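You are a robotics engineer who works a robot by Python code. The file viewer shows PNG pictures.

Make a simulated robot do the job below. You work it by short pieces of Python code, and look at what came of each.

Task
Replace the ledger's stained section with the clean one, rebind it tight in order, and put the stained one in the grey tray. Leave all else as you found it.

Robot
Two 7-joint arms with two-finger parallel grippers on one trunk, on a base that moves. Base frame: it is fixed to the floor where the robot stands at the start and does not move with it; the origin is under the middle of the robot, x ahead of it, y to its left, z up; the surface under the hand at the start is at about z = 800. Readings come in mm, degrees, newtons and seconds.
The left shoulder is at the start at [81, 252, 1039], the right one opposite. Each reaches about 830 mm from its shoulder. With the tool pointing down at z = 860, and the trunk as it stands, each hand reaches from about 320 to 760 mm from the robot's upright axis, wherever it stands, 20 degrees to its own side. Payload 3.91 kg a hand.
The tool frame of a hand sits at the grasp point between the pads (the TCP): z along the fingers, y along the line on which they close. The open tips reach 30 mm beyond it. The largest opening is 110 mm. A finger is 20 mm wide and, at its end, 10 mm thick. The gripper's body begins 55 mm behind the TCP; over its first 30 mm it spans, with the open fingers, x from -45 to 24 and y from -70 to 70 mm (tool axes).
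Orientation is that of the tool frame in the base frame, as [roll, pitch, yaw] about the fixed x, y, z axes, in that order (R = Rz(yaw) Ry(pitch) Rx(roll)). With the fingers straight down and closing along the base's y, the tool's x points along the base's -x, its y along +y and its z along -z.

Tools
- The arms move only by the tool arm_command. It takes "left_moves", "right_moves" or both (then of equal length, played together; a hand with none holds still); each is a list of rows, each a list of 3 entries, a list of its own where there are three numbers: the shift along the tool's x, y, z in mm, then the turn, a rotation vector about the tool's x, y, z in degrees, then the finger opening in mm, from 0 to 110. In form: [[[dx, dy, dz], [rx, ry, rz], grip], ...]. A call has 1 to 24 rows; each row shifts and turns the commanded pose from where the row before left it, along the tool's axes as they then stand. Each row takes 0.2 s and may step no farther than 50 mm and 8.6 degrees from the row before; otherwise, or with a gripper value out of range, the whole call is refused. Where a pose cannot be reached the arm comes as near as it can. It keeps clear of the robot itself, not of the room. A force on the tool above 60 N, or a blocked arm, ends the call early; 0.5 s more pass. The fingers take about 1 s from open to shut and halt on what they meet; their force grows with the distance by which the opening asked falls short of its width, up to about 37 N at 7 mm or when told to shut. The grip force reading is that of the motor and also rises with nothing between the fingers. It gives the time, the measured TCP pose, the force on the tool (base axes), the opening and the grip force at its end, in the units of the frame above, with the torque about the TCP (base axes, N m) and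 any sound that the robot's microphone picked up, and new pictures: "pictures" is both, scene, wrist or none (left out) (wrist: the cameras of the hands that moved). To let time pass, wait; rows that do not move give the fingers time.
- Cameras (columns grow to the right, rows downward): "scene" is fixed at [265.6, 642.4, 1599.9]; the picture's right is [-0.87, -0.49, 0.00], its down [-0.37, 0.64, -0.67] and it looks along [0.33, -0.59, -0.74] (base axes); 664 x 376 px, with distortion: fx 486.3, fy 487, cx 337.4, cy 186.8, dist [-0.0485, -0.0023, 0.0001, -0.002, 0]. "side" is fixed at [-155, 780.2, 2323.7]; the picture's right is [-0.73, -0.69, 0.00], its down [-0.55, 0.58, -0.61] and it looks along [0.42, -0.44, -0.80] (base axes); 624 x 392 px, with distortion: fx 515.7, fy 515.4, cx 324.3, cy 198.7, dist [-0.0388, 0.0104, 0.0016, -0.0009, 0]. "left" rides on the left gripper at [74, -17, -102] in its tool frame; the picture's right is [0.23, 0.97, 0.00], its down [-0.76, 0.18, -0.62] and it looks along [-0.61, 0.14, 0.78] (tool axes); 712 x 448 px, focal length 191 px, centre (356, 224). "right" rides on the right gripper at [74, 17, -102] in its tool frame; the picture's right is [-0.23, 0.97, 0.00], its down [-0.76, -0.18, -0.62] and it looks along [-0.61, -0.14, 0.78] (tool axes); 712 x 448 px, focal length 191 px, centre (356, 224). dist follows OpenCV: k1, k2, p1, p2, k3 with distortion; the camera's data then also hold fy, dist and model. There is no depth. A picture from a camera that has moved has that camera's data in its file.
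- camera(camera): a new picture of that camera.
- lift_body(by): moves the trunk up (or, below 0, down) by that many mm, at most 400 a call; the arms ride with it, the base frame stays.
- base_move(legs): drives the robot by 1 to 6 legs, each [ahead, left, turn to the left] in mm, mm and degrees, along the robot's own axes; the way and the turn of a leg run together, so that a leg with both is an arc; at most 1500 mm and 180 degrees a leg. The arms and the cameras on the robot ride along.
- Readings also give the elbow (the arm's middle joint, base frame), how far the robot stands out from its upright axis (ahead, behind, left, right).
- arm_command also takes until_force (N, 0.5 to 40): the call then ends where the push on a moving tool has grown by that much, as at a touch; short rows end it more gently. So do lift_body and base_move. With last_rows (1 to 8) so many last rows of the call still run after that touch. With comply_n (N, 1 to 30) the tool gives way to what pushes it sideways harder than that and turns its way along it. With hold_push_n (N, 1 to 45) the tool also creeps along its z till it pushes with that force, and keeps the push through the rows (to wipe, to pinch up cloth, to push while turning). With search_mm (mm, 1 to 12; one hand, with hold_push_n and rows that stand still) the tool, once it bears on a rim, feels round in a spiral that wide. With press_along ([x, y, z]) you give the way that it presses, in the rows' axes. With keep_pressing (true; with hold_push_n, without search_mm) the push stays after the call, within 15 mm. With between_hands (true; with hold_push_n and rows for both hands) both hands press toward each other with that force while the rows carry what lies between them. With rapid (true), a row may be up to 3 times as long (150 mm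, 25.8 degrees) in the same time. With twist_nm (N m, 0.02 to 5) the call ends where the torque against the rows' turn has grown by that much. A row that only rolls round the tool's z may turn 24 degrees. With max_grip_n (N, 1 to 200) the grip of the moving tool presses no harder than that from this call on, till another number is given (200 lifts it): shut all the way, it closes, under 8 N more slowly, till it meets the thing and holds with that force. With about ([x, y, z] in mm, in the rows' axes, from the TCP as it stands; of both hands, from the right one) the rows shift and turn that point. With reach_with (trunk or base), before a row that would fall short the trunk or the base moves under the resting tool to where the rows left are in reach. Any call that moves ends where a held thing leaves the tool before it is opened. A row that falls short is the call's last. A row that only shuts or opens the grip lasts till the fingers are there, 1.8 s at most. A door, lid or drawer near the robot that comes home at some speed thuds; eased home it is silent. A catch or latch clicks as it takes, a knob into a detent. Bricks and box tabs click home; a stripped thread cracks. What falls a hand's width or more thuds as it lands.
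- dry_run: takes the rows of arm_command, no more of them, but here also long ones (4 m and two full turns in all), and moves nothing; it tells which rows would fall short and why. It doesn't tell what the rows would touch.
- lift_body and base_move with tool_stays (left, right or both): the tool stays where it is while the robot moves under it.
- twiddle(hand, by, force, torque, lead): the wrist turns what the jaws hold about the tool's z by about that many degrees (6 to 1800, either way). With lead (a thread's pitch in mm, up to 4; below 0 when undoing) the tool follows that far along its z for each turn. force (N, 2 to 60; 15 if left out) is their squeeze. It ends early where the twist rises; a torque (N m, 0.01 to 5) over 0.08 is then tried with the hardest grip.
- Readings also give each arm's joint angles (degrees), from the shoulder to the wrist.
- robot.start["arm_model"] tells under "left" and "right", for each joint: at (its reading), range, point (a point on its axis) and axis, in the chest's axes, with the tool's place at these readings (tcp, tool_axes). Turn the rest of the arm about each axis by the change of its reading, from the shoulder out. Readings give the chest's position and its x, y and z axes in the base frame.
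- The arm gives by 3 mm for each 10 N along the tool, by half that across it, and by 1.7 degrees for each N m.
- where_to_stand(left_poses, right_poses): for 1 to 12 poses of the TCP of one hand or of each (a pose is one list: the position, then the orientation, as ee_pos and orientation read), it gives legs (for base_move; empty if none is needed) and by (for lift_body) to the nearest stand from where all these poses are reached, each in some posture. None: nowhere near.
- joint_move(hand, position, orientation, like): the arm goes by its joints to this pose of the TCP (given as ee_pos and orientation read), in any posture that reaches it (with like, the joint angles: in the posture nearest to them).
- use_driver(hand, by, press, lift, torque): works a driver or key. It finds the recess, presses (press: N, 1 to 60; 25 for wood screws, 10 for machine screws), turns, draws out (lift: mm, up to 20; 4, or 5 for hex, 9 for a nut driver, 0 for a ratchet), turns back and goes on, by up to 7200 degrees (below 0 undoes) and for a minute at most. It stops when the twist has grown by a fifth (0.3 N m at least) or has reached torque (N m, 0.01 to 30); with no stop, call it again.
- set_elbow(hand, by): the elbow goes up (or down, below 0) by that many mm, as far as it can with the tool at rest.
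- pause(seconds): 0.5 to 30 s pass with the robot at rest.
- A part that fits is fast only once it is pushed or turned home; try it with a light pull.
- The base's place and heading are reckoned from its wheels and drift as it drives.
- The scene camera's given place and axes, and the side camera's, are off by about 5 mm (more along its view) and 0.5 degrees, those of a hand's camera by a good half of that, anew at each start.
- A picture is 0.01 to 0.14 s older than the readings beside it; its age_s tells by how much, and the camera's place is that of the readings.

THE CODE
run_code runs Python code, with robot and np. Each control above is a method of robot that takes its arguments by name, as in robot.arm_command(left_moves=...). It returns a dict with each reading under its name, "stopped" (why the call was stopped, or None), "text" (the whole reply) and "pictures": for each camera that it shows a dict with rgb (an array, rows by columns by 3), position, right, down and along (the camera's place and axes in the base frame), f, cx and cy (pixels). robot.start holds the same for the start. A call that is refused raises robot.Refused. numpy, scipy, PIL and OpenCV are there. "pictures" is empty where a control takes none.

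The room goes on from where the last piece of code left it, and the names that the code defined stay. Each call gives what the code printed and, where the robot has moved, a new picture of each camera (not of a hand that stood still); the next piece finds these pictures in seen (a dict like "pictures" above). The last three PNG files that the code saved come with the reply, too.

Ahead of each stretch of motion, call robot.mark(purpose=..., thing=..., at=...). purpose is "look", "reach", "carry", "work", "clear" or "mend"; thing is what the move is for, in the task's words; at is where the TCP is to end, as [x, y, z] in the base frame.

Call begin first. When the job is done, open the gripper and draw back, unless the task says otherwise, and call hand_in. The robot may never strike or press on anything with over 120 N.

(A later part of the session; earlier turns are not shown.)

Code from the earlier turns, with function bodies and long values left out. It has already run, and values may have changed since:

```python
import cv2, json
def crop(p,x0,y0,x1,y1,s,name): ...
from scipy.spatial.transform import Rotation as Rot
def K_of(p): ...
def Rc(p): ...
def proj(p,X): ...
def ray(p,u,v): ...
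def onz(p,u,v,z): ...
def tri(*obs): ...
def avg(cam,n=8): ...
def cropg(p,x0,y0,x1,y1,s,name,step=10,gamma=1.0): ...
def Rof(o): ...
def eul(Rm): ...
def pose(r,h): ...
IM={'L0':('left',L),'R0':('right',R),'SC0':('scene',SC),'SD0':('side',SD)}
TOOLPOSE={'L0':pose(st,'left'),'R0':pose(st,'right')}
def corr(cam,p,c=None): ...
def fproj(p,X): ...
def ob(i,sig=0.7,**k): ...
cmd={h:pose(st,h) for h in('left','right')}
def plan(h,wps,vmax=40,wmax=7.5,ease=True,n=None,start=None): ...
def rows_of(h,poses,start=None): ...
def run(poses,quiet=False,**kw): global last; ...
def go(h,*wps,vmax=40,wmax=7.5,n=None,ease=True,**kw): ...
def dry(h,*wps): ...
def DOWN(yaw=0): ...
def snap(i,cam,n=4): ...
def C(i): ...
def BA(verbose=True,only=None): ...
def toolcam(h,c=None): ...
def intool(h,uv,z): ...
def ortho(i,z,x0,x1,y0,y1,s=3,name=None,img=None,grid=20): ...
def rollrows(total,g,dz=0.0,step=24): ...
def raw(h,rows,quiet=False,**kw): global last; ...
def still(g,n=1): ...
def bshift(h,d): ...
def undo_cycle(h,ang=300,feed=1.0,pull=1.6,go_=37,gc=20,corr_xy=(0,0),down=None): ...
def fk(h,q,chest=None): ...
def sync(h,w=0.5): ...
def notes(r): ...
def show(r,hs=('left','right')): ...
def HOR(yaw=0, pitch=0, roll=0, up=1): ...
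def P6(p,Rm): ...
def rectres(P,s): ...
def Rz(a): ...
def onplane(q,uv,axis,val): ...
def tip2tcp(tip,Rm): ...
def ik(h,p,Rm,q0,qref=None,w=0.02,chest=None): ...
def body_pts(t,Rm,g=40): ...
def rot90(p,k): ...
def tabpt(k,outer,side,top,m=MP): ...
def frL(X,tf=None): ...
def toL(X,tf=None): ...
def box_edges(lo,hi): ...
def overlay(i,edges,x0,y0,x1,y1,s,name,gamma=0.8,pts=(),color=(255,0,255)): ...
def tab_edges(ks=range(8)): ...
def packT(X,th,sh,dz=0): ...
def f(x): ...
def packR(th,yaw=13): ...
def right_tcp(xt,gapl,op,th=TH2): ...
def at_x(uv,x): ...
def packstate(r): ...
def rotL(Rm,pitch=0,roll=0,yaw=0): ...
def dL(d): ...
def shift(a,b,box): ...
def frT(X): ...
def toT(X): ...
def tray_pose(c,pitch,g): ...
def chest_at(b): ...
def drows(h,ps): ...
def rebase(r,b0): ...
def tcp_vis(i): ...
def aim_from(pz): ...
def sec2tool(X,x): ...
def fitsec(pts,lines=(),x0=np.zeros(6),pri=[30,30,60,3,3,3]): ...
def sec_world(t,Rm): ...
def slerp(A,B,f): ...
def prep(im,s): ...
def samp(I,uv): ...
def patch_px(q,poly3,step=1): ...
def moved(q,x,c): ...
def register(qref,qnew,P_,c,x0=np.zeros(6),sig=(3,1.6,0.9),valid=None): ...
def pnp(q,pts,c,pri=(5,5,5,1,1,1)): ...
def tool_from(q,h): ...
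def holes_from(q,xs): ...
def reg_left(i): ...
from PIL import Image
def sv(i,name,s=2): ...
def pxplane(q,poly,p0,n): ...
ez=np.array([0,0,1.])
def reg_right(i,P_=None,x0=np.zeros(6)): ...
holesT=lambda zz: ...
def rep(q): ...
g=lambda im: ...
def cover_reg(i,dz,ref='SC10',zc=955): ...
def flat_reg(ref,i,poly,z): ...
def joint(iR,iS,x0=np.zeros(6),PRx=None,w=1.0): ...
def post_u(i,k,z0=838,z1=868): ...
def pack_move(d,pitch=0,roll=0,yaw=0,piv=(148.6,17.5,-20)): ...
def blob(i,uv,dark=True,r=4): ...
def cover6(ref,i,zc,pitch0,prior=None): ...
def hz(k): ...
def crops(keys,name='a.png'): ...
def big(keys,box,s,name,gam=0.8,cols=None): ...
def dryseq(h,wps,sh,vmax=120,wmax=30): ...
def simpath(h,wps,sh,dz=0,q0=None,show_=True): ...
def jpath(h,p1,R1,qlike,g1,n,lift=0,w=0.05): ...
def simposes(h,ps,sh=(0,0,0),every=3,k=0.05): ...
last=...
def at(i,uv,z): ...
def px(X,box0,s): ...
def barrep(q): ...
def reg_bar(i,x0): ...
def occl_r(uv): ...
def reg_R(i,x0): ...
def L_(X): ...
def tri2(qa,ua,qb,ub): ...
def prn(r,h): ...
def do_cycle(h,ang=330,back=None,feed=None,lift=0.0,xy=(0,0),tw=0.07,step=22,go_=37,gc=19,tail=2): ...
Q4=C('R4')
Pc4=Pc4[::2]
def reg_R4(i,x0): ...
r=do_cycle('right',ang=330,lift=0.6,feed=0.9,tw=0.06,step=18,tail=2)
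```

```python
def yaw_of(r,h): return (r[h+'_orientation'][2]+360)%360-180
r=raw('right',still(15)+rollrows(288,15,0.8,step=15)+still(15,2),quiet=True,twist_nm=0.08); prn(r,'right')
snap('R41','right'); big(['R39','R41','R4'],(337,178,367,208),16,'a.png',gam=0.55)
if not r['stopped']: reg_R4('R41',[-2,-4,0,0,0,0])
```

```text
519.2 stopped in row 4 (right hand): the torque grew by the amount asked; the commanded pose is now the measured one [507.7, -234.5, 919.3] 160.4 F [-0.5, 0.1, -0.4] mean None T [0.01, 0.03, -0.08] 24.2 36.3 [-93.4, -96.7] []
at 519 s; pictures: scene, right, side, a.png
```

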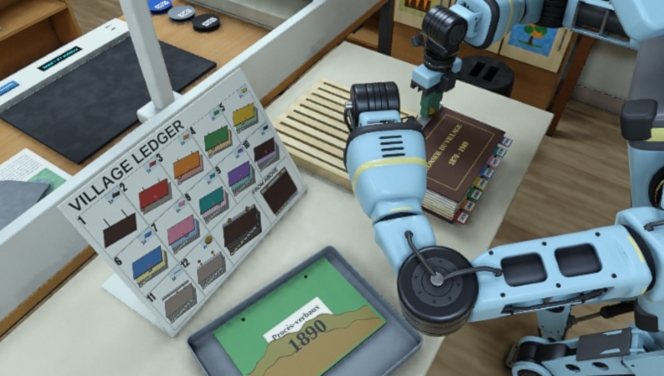

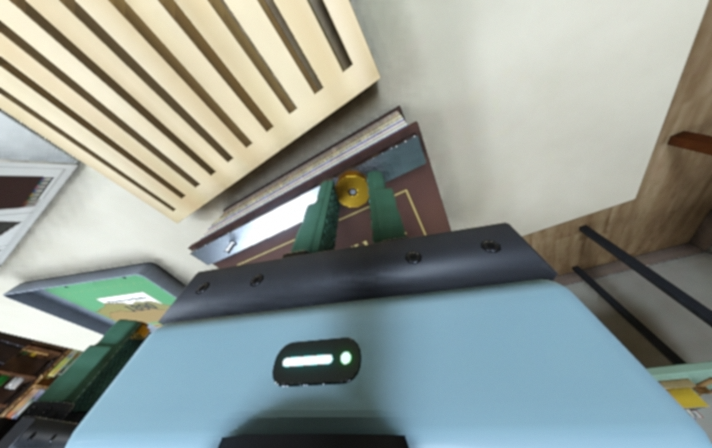

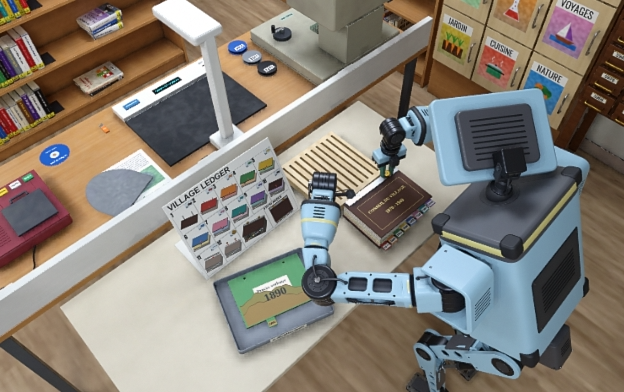

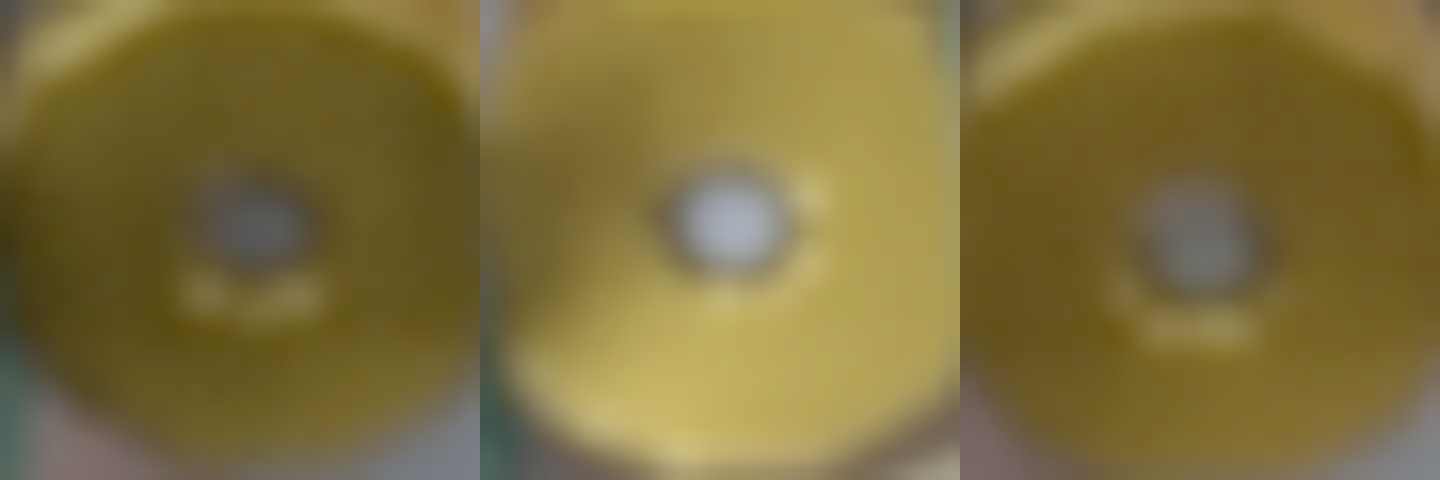

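```python
q40=reg_R('R40',[-2,-3,0,0,0,0]); q5=reg_R('R5',[0,0,0,0,0,0])
for n,q in (('R40',q40),('R5',q5)): print(n,L_(tool_from(q,'right')[0]))
big(['R40','R5','R41','R4'],(330,166,376,214),14,'a.png',gam=0.55,cols=2)
snap('SC41','scene'); big(['SC1','SC41'],(410,85,450,130),16,'b.png',gam=0.7)
snap('L60','left'); sv('L60','c.png')
```

```text
R40 [-2.9  0.1  0.2  0.1 -0.  -0.4] 0.047 0.141
R5 [-1.2  1.5  0.3  0.1  0.1 -0.1] 0.035 0.134
R40 [87.09, -67.78, 920.5]
R5 [86.67, -67.82, 918.62]
at 519 s; pictures: a.png, b.png, c.png
```

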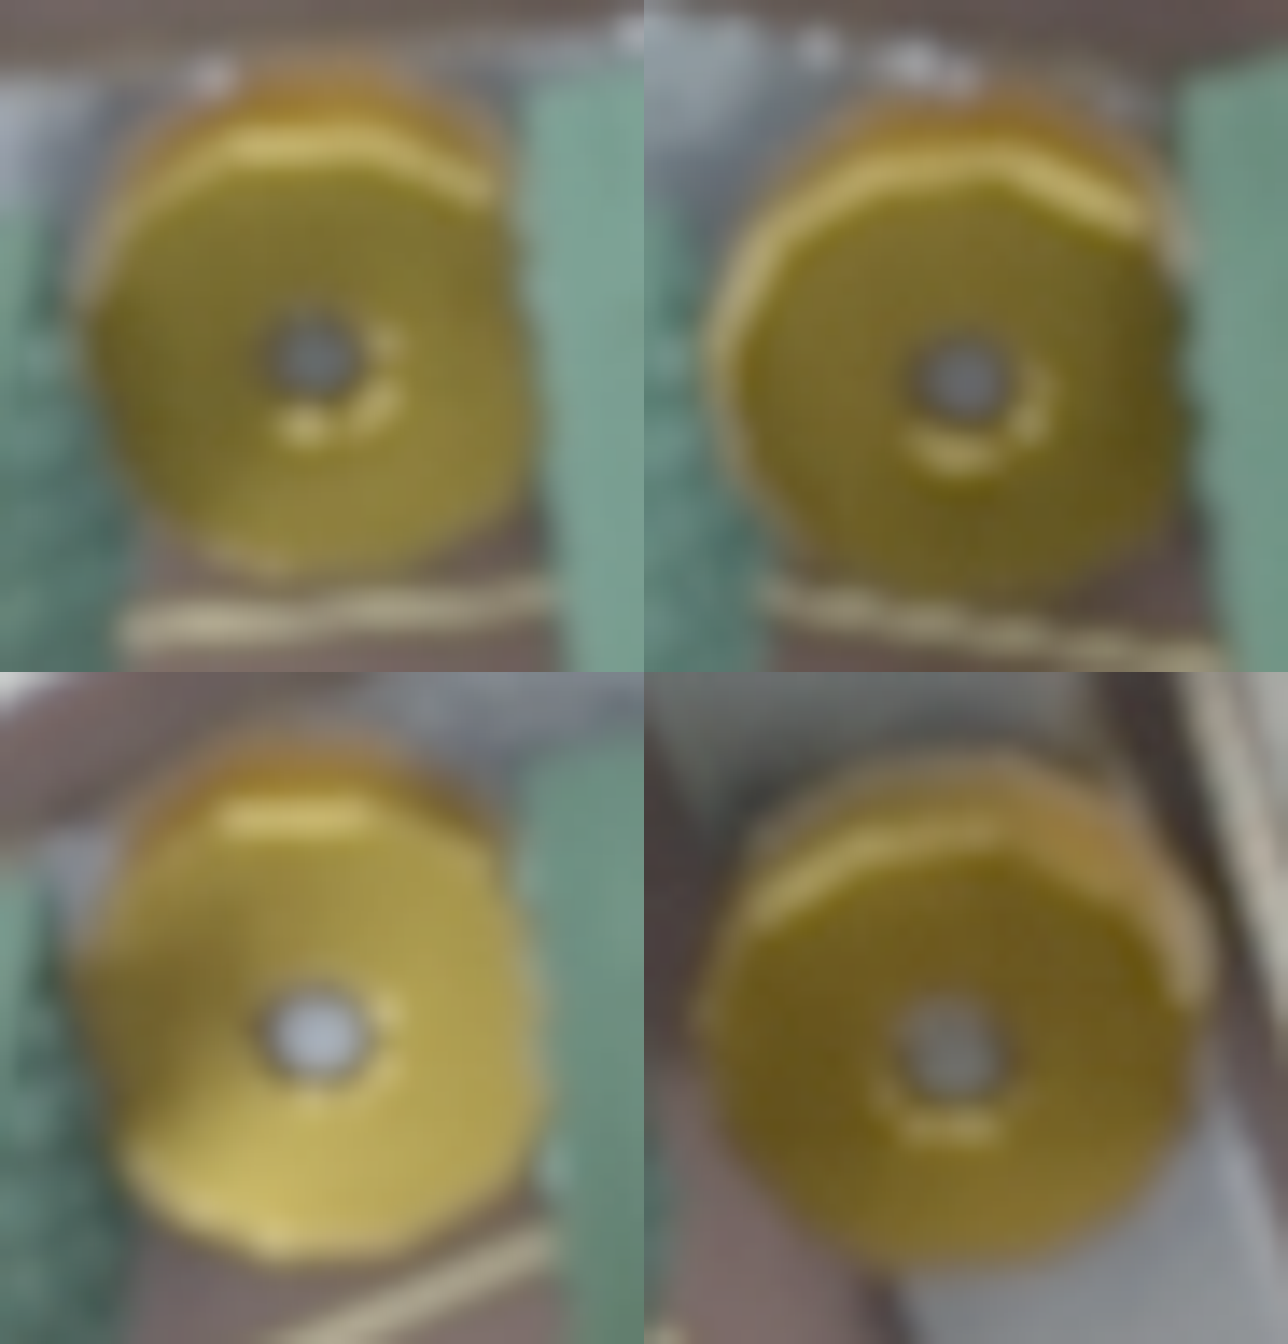

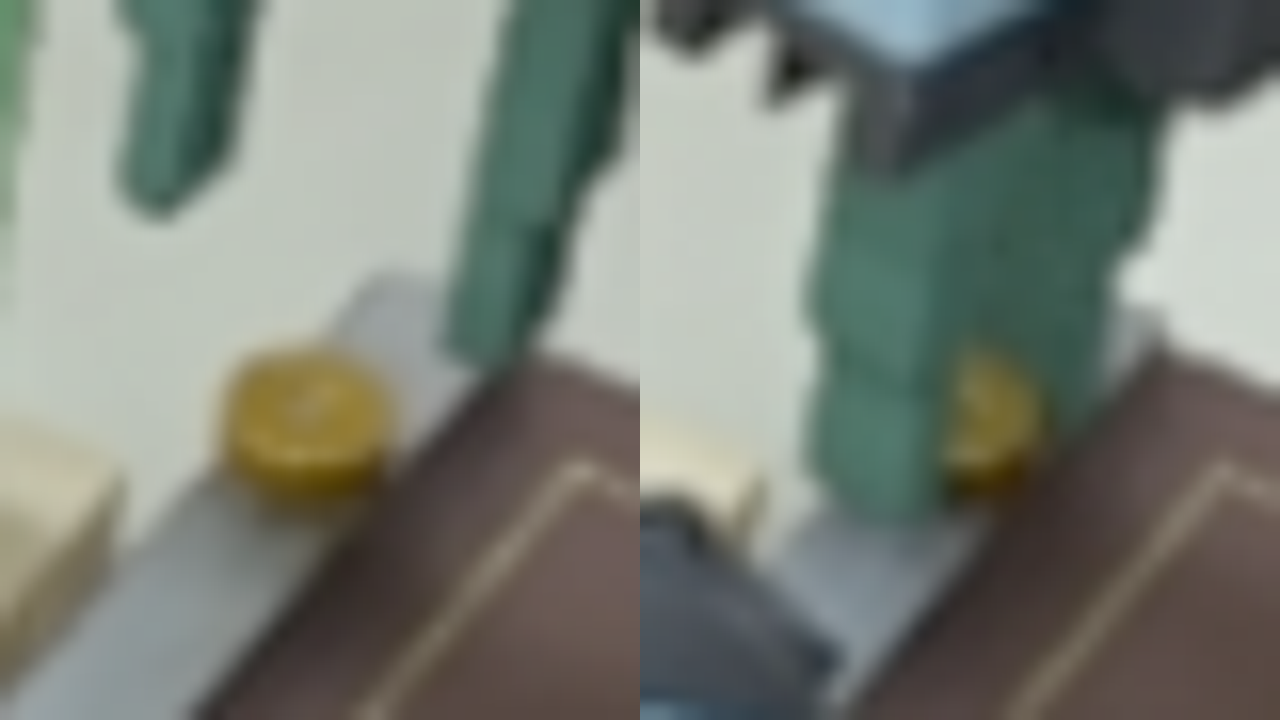

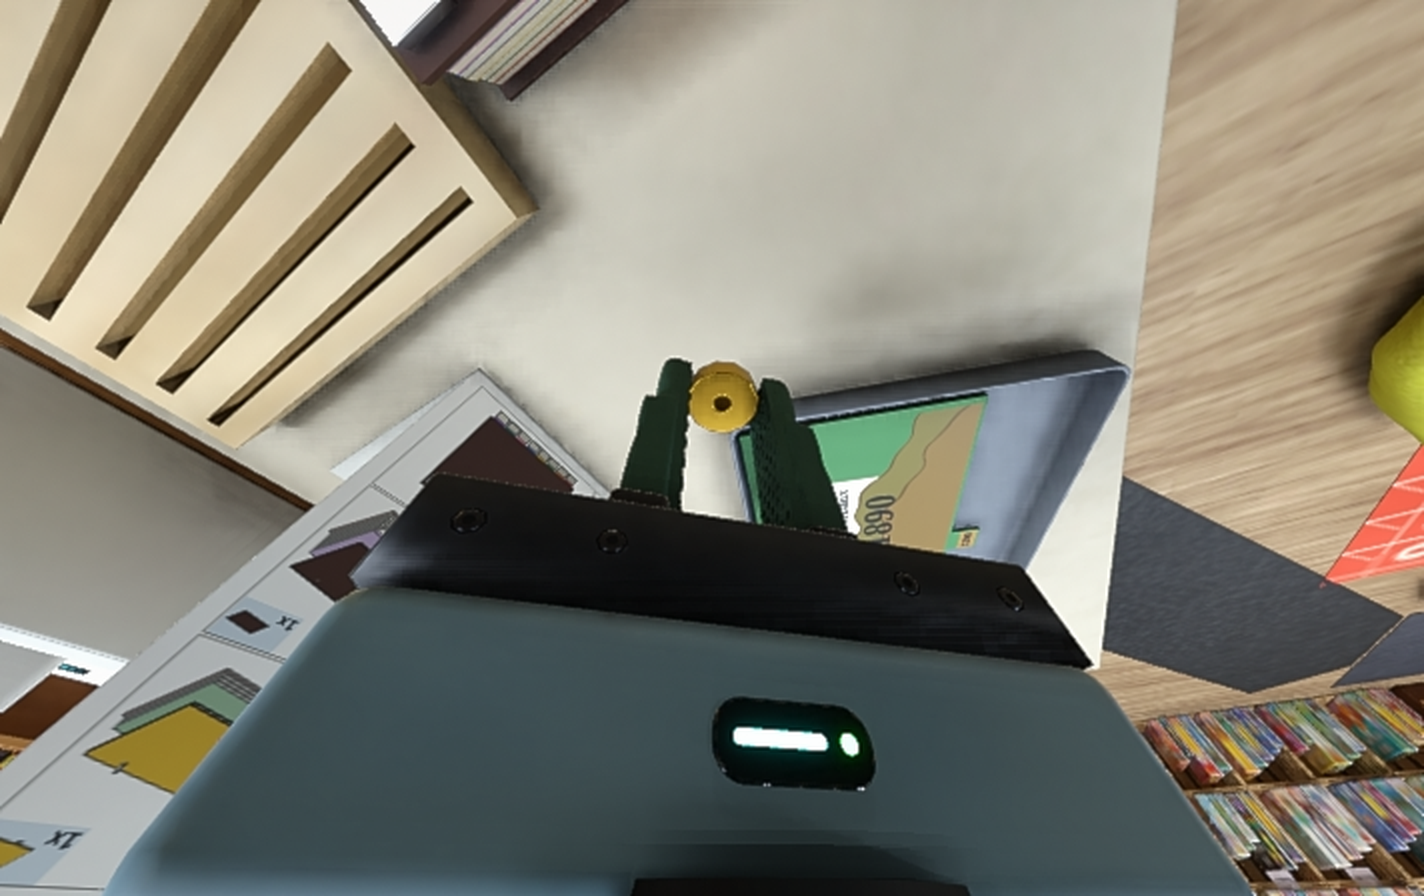

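```python
robot.mark(purpose='work',thing='right nut: tighten',at=[508,-234.5,919])
def snug(h,ang,n,g=15,tw=0.3):
    r=raw(h,[[[0,0,ang/360/n],[0,0,ang/n],g] for _ in range(n)]+still(g,1),quiet=True,twist_nm=tw); prn(r,h); return r
r=snug('right',15,3)
if not r['stopped'] and r['right_torque'][2]<0.13: r=snug('right',15,3)
print([robot.camera(camera='right')['right_torque'][2] for _ in range(4)])
```

```text
520.2 None [507.7, -234.5, 919.2] 145.6 F [-0.2, -0.6, 0.1] mean None T [0.04, 0.02, 0.11] 24.2 36.2 [-94.1, -82.0] []
521.1 None [507.7, -234.5, 919.2] 130.6 F [2.7, 1.6, 0.4] mean None T [0.02, -0.01, 0.06] 24.2 36.2 [-94.7, -67.2] []
Traceback (most recent call last):
  File "code148", line 6, in <module>
    print([robot.camera(camera='right')['right_torque'][2] for _ in range(4)])
           ~~~~~~~~~~~~~~~~~~~~~~~~~~~~^^^^^^^^^^^^^^^^
KeyError: 'right_torque'
at 521 s; pictures: scene, right, side
```

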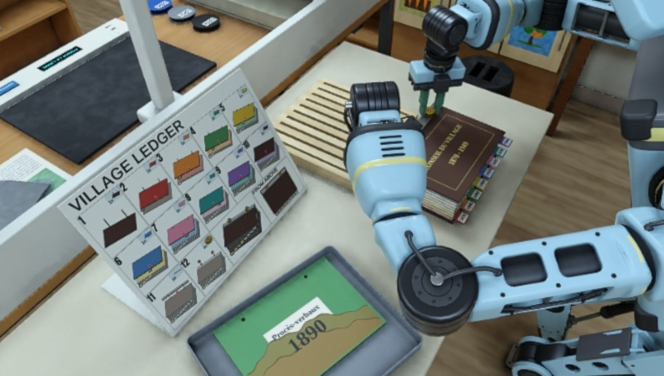

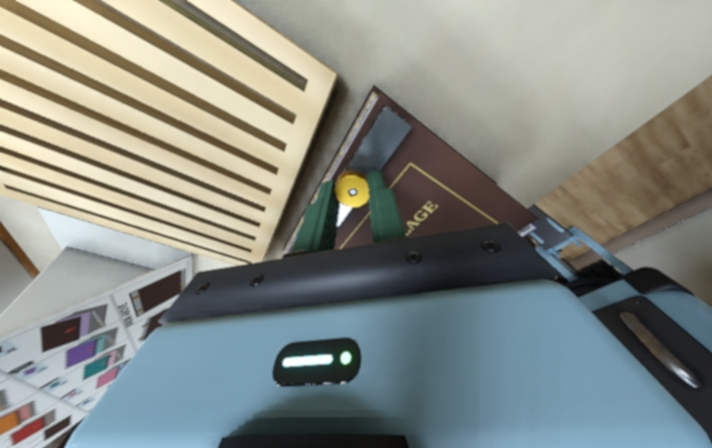

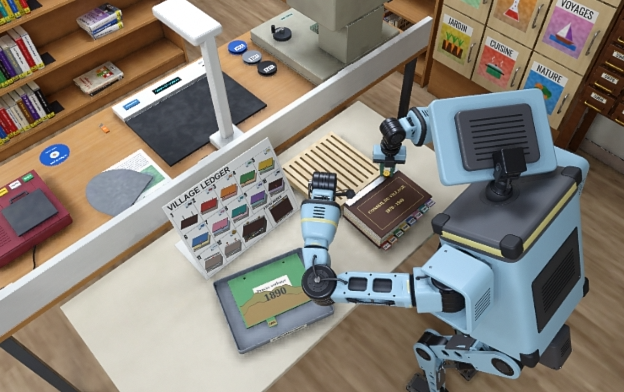

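```python
print(last['text'])
snap('R42','right'); snap('SC42','scene')
print(cover6('SC29','SC42',875,0,[0,0,0,0,0,0]), cover6('SC29','SC35',875,0,[0,0,0,0,0,0]), cover6('SC29','SC41',875,0,[0,0,0,0,0,0]))
big(['R40','R41','R42'],(330,166,376,214),10,'a.png',gam=0.7)
big(['SC35','SC42'],(365,85,525,235),4,'b.png')
```

```text
t: 521.1
left_ee_pos: [503.3, 95.0, 947.8]
left_orientation: [-179.9, -0.2, -135.4]
left_wrist_force: [0.2, -0.4, -0.6]
left_torque: [0.03, 0.02, -0.03]
left_opening: 25.6
left_grip_force: 36.7
left_joint angles: [99.6, 40.4, -67.3, 97.1, 78.6, -102.9, 97.4]
left_elbow: [299.4, 315.8, 1075.4]
right_ee_pos: [507.7, -234.5, 919.2]
right_orientation: [179.9, 0.3, -49.4]
right_wrist_force: [2.7, 1.6, 0.4]
right_torque: [0.02, -0.01, 0.06]
right_opening: 24.2
right_grip_force: 36.2
right_joint angles: [105.9, 25.0, -80.6, 89.6, 80.6, -94.7, -67.2]
right_elbow: [346.0, -497.3, 1089.1]
right joints allow a turn about the tool's z of: [240.0, -100.0]
trunk travel left (down, up): [-404.0, 110.0]
robot x, y, heading: [-24.3, -129.2, 0.2]
stands out: [594.0, 289.0, 524.0, 436.0]
chest position: [17.7, -129.5, 1151.1]
chest axes: [[0.896, 0.0008, -0.444], [-0.0009, 1.0, -0.0001], [0.444, 0.0005, 0.896]]
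([-0.04, -0.02, -0.01, 0.02, 0.03, -0.03], np.float64(0.13016197535233617)) ([0.32, -0.61, 0.0, 0.15, -0.68, 0.09], np.float64(0.13813659004083179)) ([-0.02, -0.05, -0.01, -0.03, -0.02, 0.01], np.float64(0.1318738202741495))
at 521 s; pictures: a.png, b.png
```

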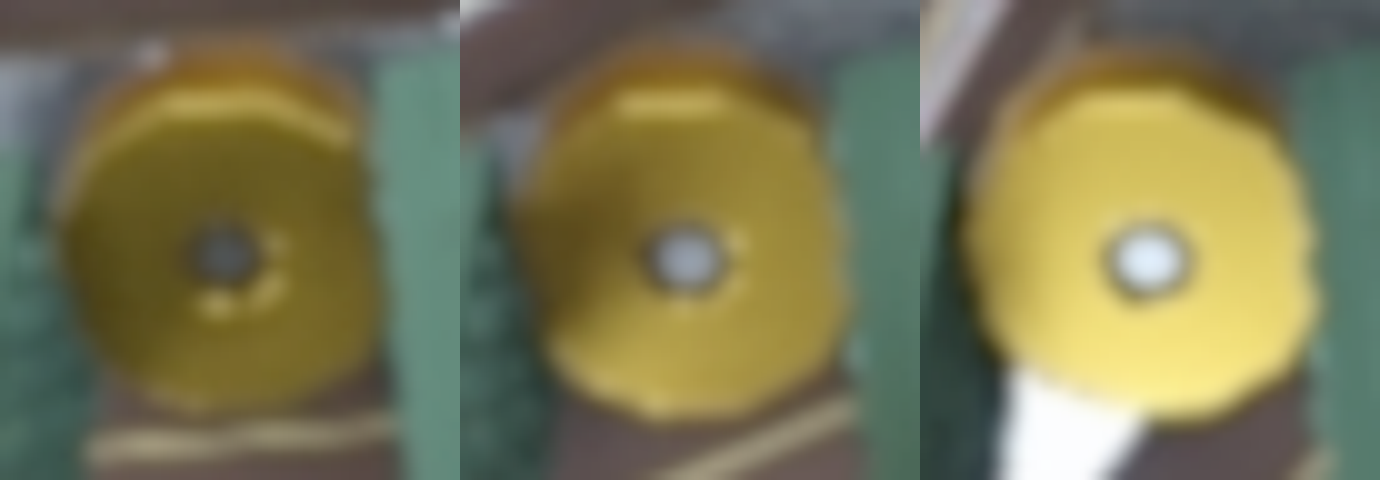

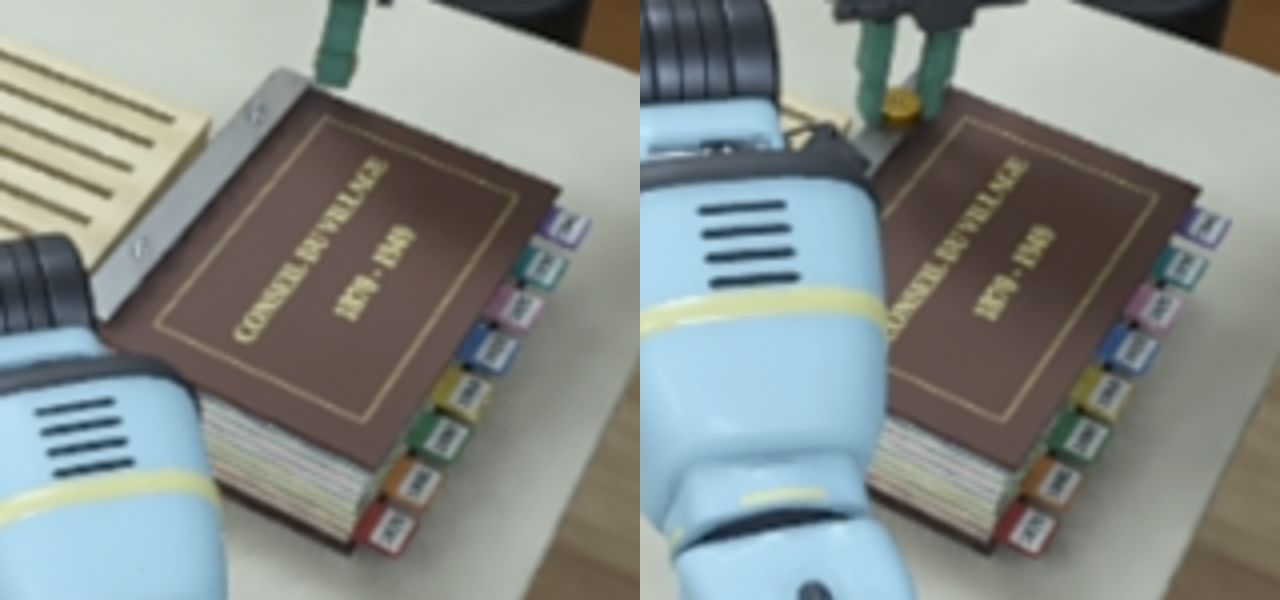

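```python
r=snug('right',80,16,tw=0.11); print([l for l in r['text'].split('\n') if ':' not in l or 'sound' in l])
snap('R43','right'); snap('SC43','scene'); print(cover6('SC42','SC43',875,0,[0,0,0,0,0,0]))
big(['R42','R43'],(330,166,376,214),10,'a.png',gam=0.7)
```

```text
526.5 stopped in row 11 (right hand): the torque grew by the amount asked; the commanded pose is now the measured one [507.9, -234.4, 919.0] 80.4 F [0.6, -0.7, 0.3] mean None T [0.0, -0.02, -0.12] 24.2 36.1 [-96.5, -17.3] []
[]
([0.04, -0.26, 0.0, 0.04, -0.18, 0.03], np.float64(0.05230631226327934))
at 527 s; pictures: scene, right, side, a.png
```

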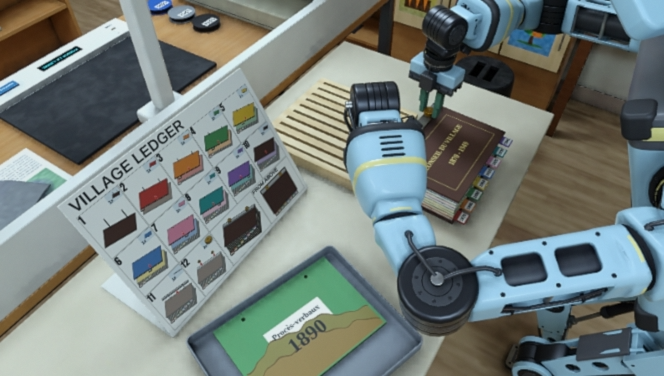

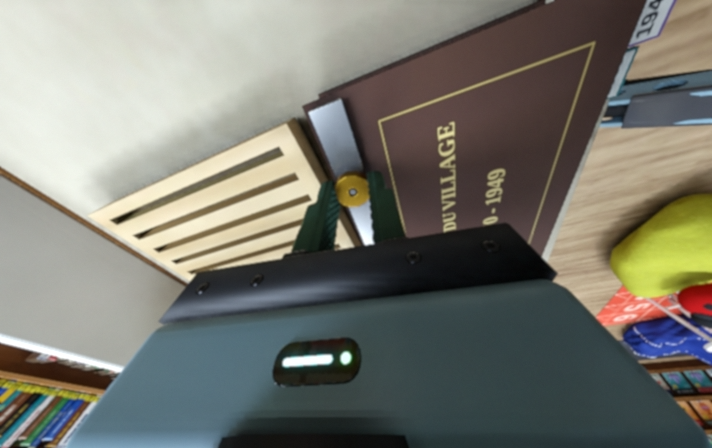

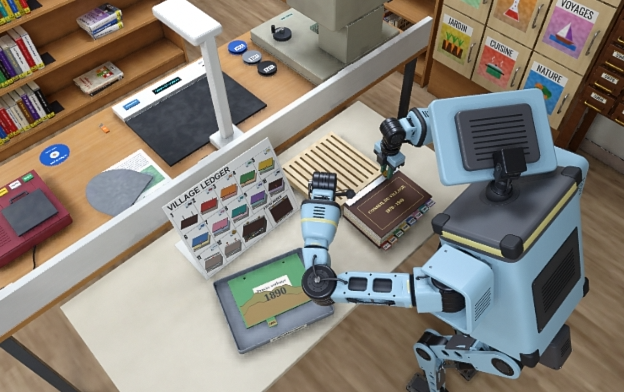

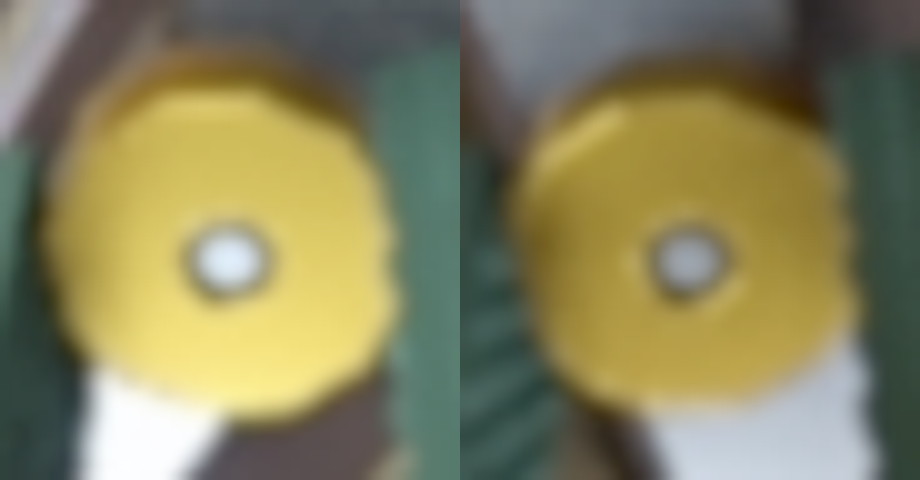

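```python
r=raw('right',[[[0,0,0.015],[0,0,5],15] for _ in range(4)]+still(15,1),quiet=True,twist_nm=0.42); prn(r,'right'); print([l for l in r['text'].split('\n') if ':' not in l or 'sound' in l])
snap('R44','right'); snap('SC44','scene'); print(cover6('SC42','SC44',875,0,[0,0,0,0,0,0]))
big(['R43','R44'],(330,166,376,214),10,'a.png',gam=0.7)
```

```text
528.4 None [508.0, -234.5, 919.0] 61.0 F [0.1, -0.2, -0.5] mean None T [0.04, -0.01, 0.13] 24.2 35.7 [-97.6, 1.8] []
[]
([0.06, -0.3, 0.0, 0.03, -0.16, -0.0], np.float64(0.05840815785999131))
at 528 s; pictures: scene, right, side, a.png
```

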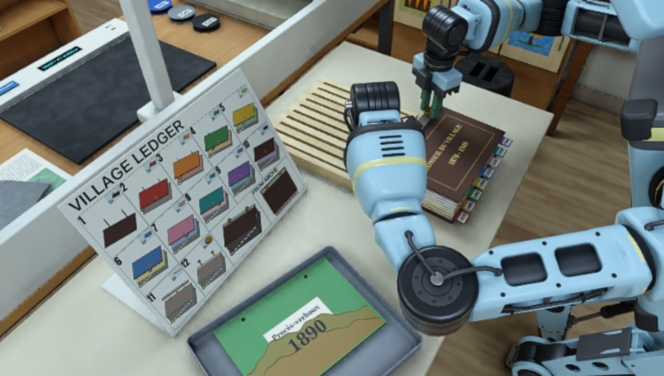

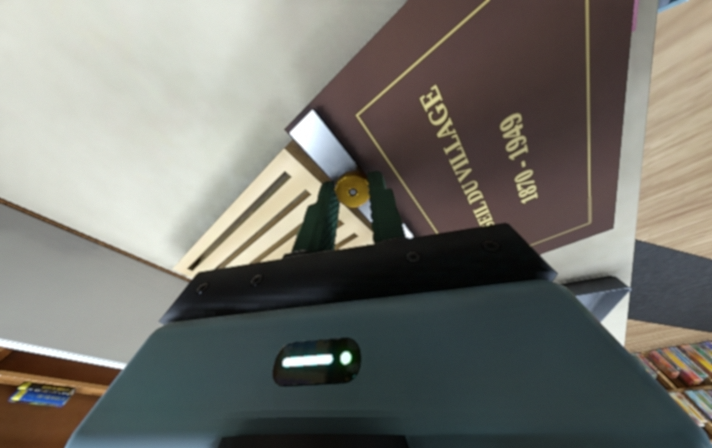

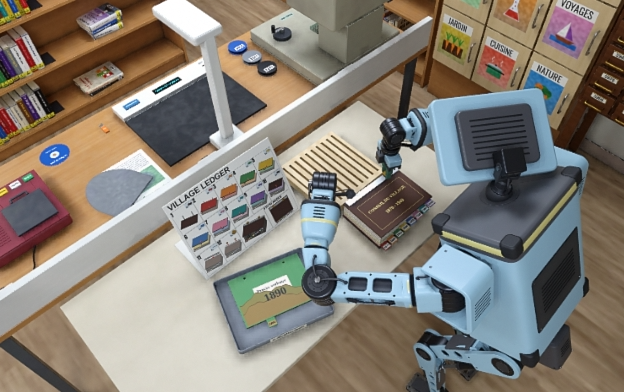

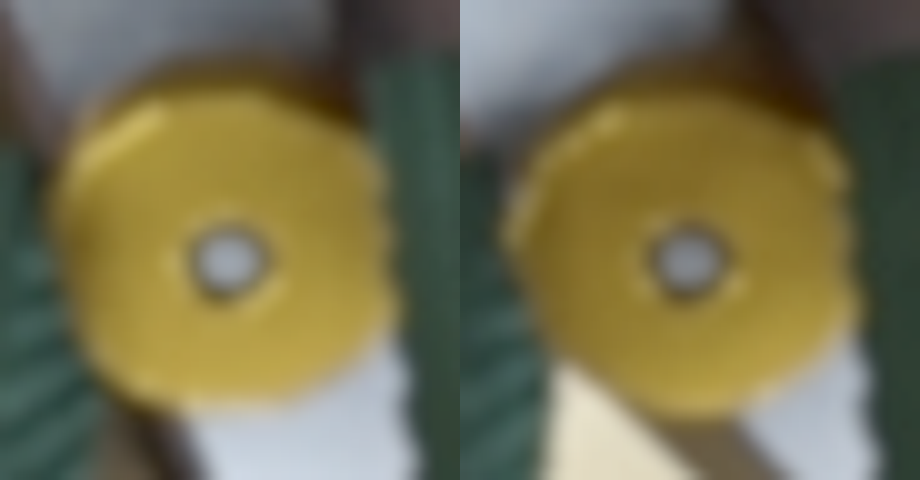

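```python
def tipoff(i,c=(352,191),plot=False):
    im=IM[i][1]['rgb'].astype(np.float32); S=8; R=24; p=cv2.resize(im[c[1]-R:c[1]+R+1,c[0]-R:c[0]+R+1],None,fx=S,fy=S,interpolation=cv2.INTER_CUBIC)
    yv=(p[...,0]-p[...,2])/(p.sum(2)+10); yy,xx=np.mgrid[:p.shape[0],:p.shape[1]]; X=(xx+.5)/S-.5-R; Y=(yy+.5)/S-.5-R; rr=np.hypot(X,Y)
    top=np.median(yv[(rr>7)&(rr<11)]); m=np.clip((yv/top-0.3)/0.4,0,1)
    inner=rr<7.5; w=np.clip(1-yv/top-0.35,0,None)*inner; tip=np.array([(w*X).sum(),(w*Y).sum()])/w.sum()
    m[inner]=1; m[rr>23]=0
    from scipy import ndimage as ndi
    lab,n=ndi.label(m>0.5); k=lab[R*S,R*S]; mm=m*ndi.binary_dilation(lab==k,iterations=6); cen=np.array([(mm*X).sum(),(mm*Y).sum()])/mm.sum()
    return (tip-cen).round(2).tolist(),(cen+c).round(2).tolist(),round(mm.sum()/S/S,1),round(w.sum()/S/S,1),mm,w
out=[]
for i in ['R4','R39','R38','R5','R40','R37','R41','R42','R43','R44']:
    o=tipoff(i); print(i,o[:4]); out.append(np.dstack([o[4],o[4]*(1-np.clip(o[5]*2,0,1)),o[4]*0]))
Image.fromarray((np.vstack([np.hstack(out[:5]),np.hstack(out[5:])])*255).astype(np.uint8)).resize((1400,560)).save('a.png')
```

```text
R4 ([0.07, 2.64], [351.54, 190.04], np.float32(1035.5), np.float32(16.9))
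R39 ([0.32, 2.71], [352.13, 188.92], np.float32(929.9), np.float32(13.1))
R38 ([0.62, 1.82], [352.26, 189.03], np.float32(942.7), np.float32(1.0))
R5 ([0.15, 1.64], [352.26, 190.99], np.float32(1014.8), np.float32(13.5))
R40 ([-0.11, 1.92], [352.12, 189.04], np.float32(973.0), np.float32(13.0))
R37 ([0.24, 1.13], [352.42, 189.87], np.float32(965.7), np.float32(0.3))
R41 ([0.33, 1.94], [351.89, 189.45], np.float32(1027.5), np.float32(23.7))
R42 ([0.82, 2.56], [351.57, 188.95], np.float32(1087.5), np.float32(26.2))
R43 ([0.77, 2.54], [351.65, 189.11], np.float32(1007.6), np.float32(21.1))
R44 ([-0.22, 2.88], [352.65, 188.78], np.float32(1017.0), np.float32(18.9))
at 528 s; pictures: a.png
```

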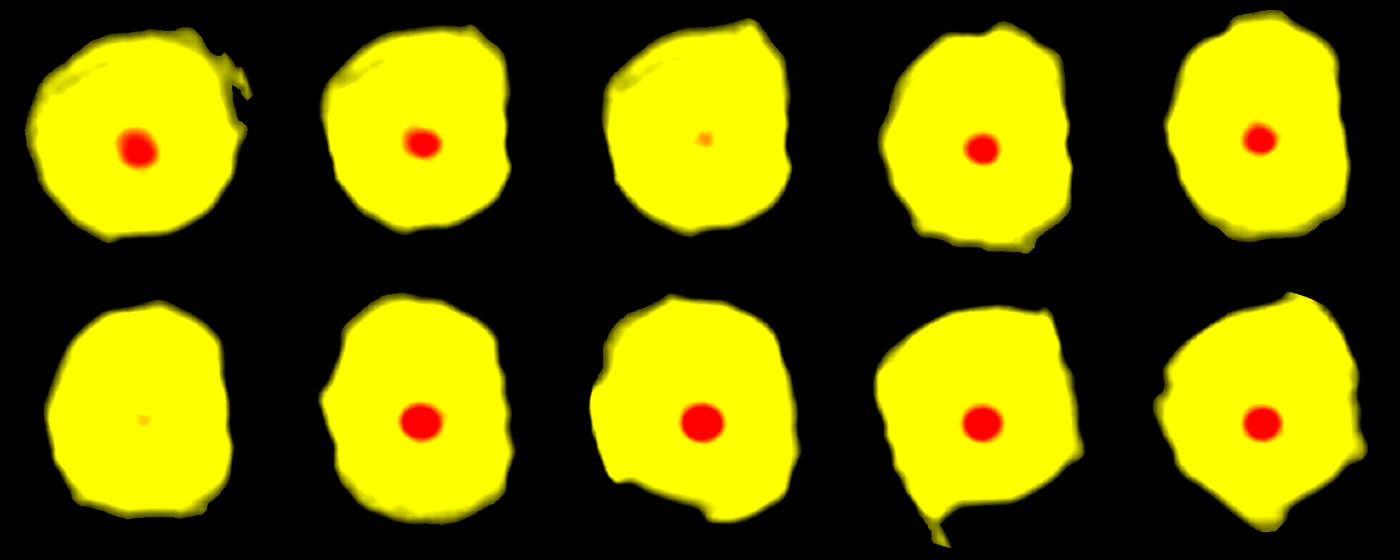

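```python
r=raw('right',[[[0,0,0.015],[0,0,6],15] for _ in range(15)]+still(15,1),quiet=True,twist_nm=0.13); prn(r,'right'); print([l for l in r['text'].split('\n') if ':' not in l or 'sound' in l])
snap('R45','right'); snap('SC45','scene'); print(cover6('SC42','SC45',875,0,[0,0,0,0,0,0]))
big(['R44','R45'],(330,166,376,214),10,'a.png',gam=0.7)
```

```text
530.6 stopped in row 5 (right hand): the torque grew by the amount asked; the commanded pose is now the measured one [508.0, -234.6, 918.9] 38.5 F [0.2, -0.9, 0.5] mean None T [0.0, -0.12, -0.1] 24.2 36.2 [-98.2, 24.4] []
[]
([-0.05, 0.0, -0.0, 0.02, -0.03, -0.01], np.float64(0.058462628299394075))
at 531 s; pictures: scene, right, side, a.png
```

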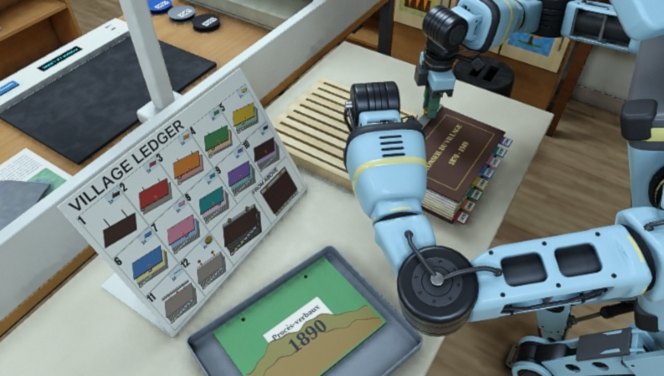

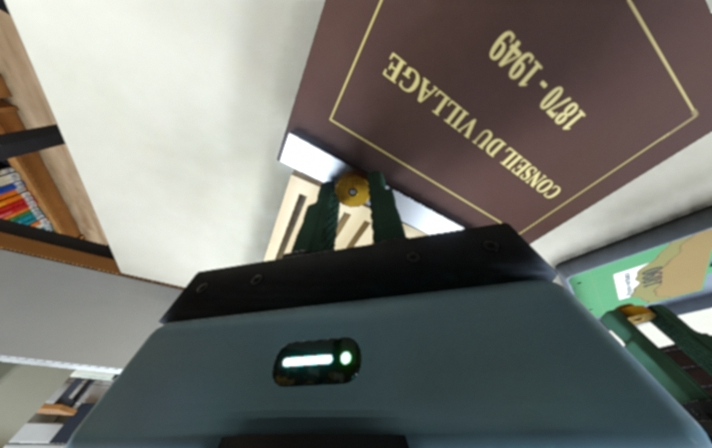

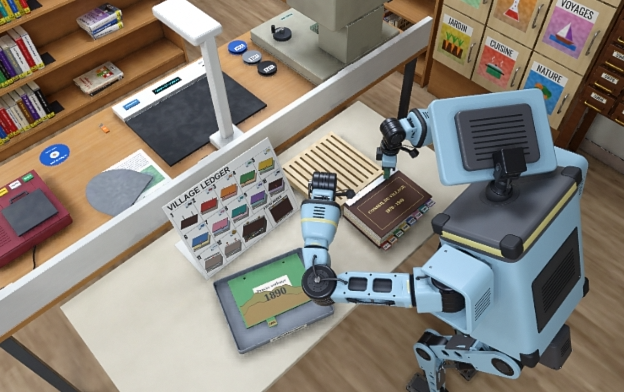

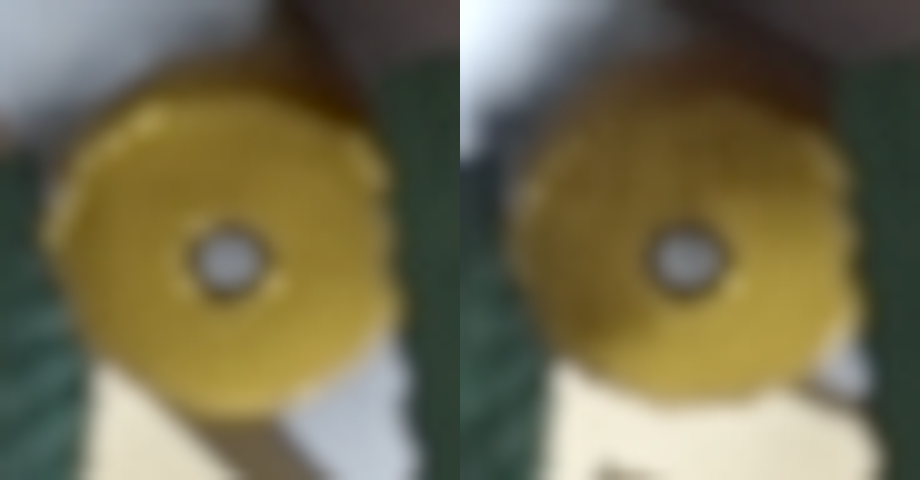

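```python
for k in range(3):
    r=raw('right',[[[0,0,0.015],[0,0,6.5],15] for _ in range(4)],quiet=True,twist_nm=0.36); prn(r,'right'); ex_=[l for l in r['text'].split('\n') if ':' not in l or 'sound' in l]
    if ex_: print(ex_)
    if r['stopped'] or ex_ or r['right_torque'][2]>0.17: break
snap('R46','right'); snap('SC46','scene'); print(cover6('SC42','SC46',875,0,[0,0,0,0,0,0]))
big(['R45','R46'],(330,166,376,214),10,'a.png',gam=0.7)
```

```text
532.5 None [508.1, -234.7, 918.9] 12.9 F [1.0, -0.8, 0.8] mean None T [0.01, -0.04, 0.3] 24.2 36.2 [-99.9, 49.2] []
([-0.05, -0.0, 0.0, 0.05, 0.08, -0.09], np.float64(0.06461505815003232))
at 533 s; pictures: scene, right, side, a.png
```

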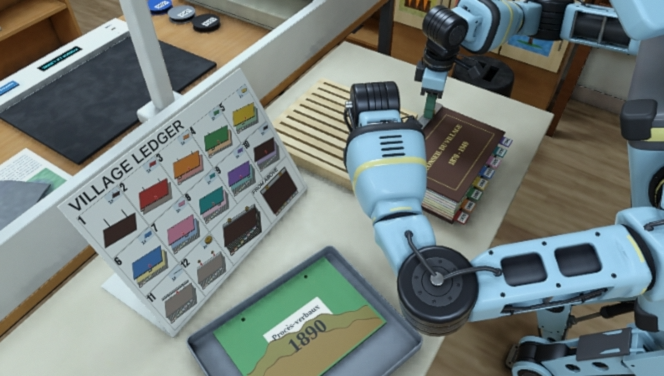

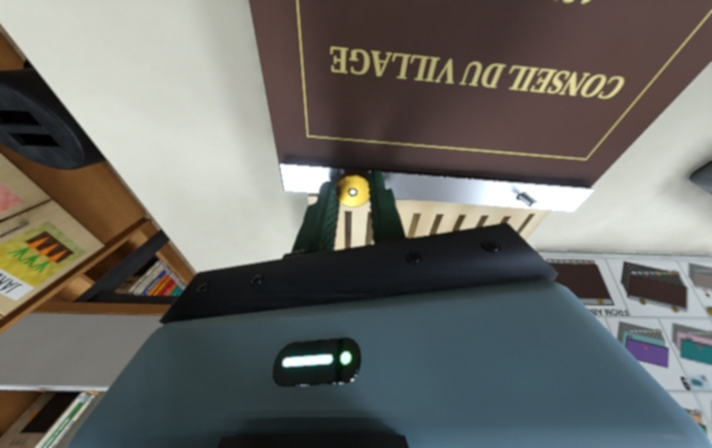

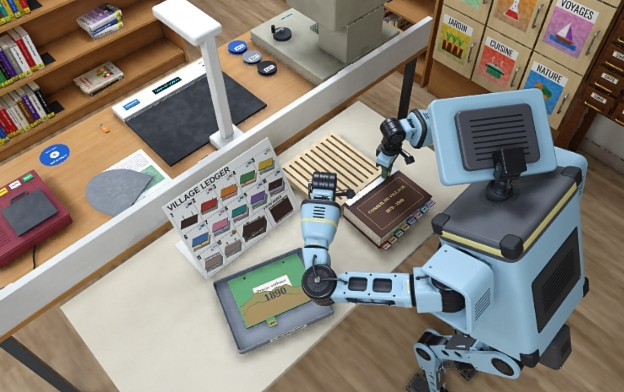

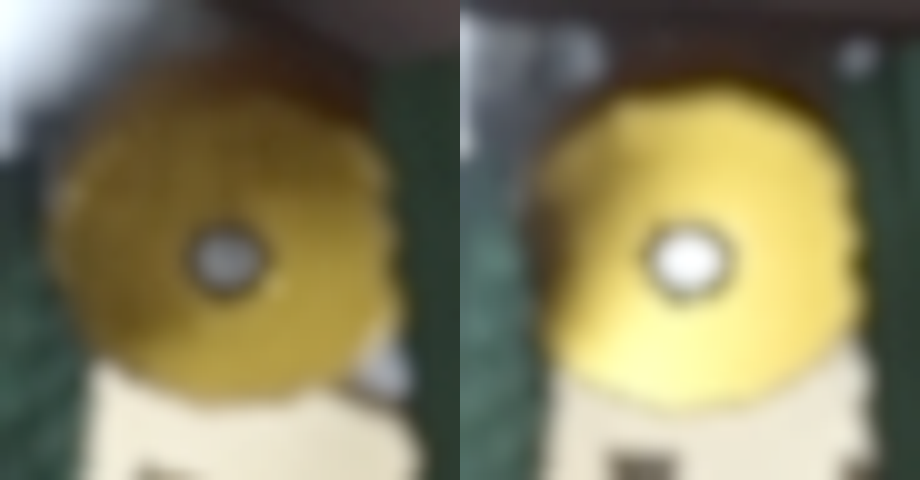

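```python
robot.mark(purpose='clear',thing='right nut',at=[470,-430,990])
r=raw('right',still(42,2),quiet=True); prn(r,'right')
robot.mark(purpose='carry',thing='left nut to the left post',at=[519.3,-94.5,939])
pr,Rr=cmd['right']; p,Rm=cmd['left']
pr_=plan('right',[(pr+[0,0,35],Rr,48),((490,-330,975),DOWN(13),60),((470,-430,990),DOWN(13),70)],vmax=28)
pl=[(p,Rm,19)]*2+plan('left',[((518,-85,948),DOWN(97)),((519.3,-94.5,939),DOWN(100))],vmax=22,wmax=7)
print([round(np.linalg.norm(pl[i][0]-pr_[min(i,len(pr_)-1)][0])) for i in range(len(pl))])
r=run({'left':pl+[pl[-1]],'right':pr_})
snap('L61','left'); snap('SC47','scene'); big(['L5','L61'],(100,0,620,290),2,'a.png',cols=1)
```

```text
533.3 None [508.1, -234.7, 918.8] 12.5 F [0.7, -0.2, -0.4] mean [-0.1, -0.25, -0.08] T [0.02, -0.01, 0.0] 42.2 0.1 [-99.9, 49.8] []
[329, 331, 348, 353, 358, 362, 368, 373, 378, 368, 348, 343]
t 536.1 stopped None []
  left [517.4, -92.7, 941.1] [-180.0, 0.0, -80.3] F [0.8, 0.0, -0.7] T [-0.02, -0.02, 0.02] open 25.6 36.3 q [103.6, 12.4, -73.1, 79.9, 75.0, -101.4, 163.7]
  right [470.6, -426.7, 991.2] [-179.8, 0.0, -166.6] F [0.1, -0.7, 0.6] T [0.02, -0.01, 0.03] open 69.0 0.1 q [105.5, 53.9, -69.3, 104.5, 86.7, -103.2, 35.8]
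   >> left joints allow a turn about the tool's z of: [330.0, -10.0]
   >> right joints allow a turn about the tool's z of: [130.0, -200.0]
at 536 s; pictures: scene, right, left, side, a.png
```

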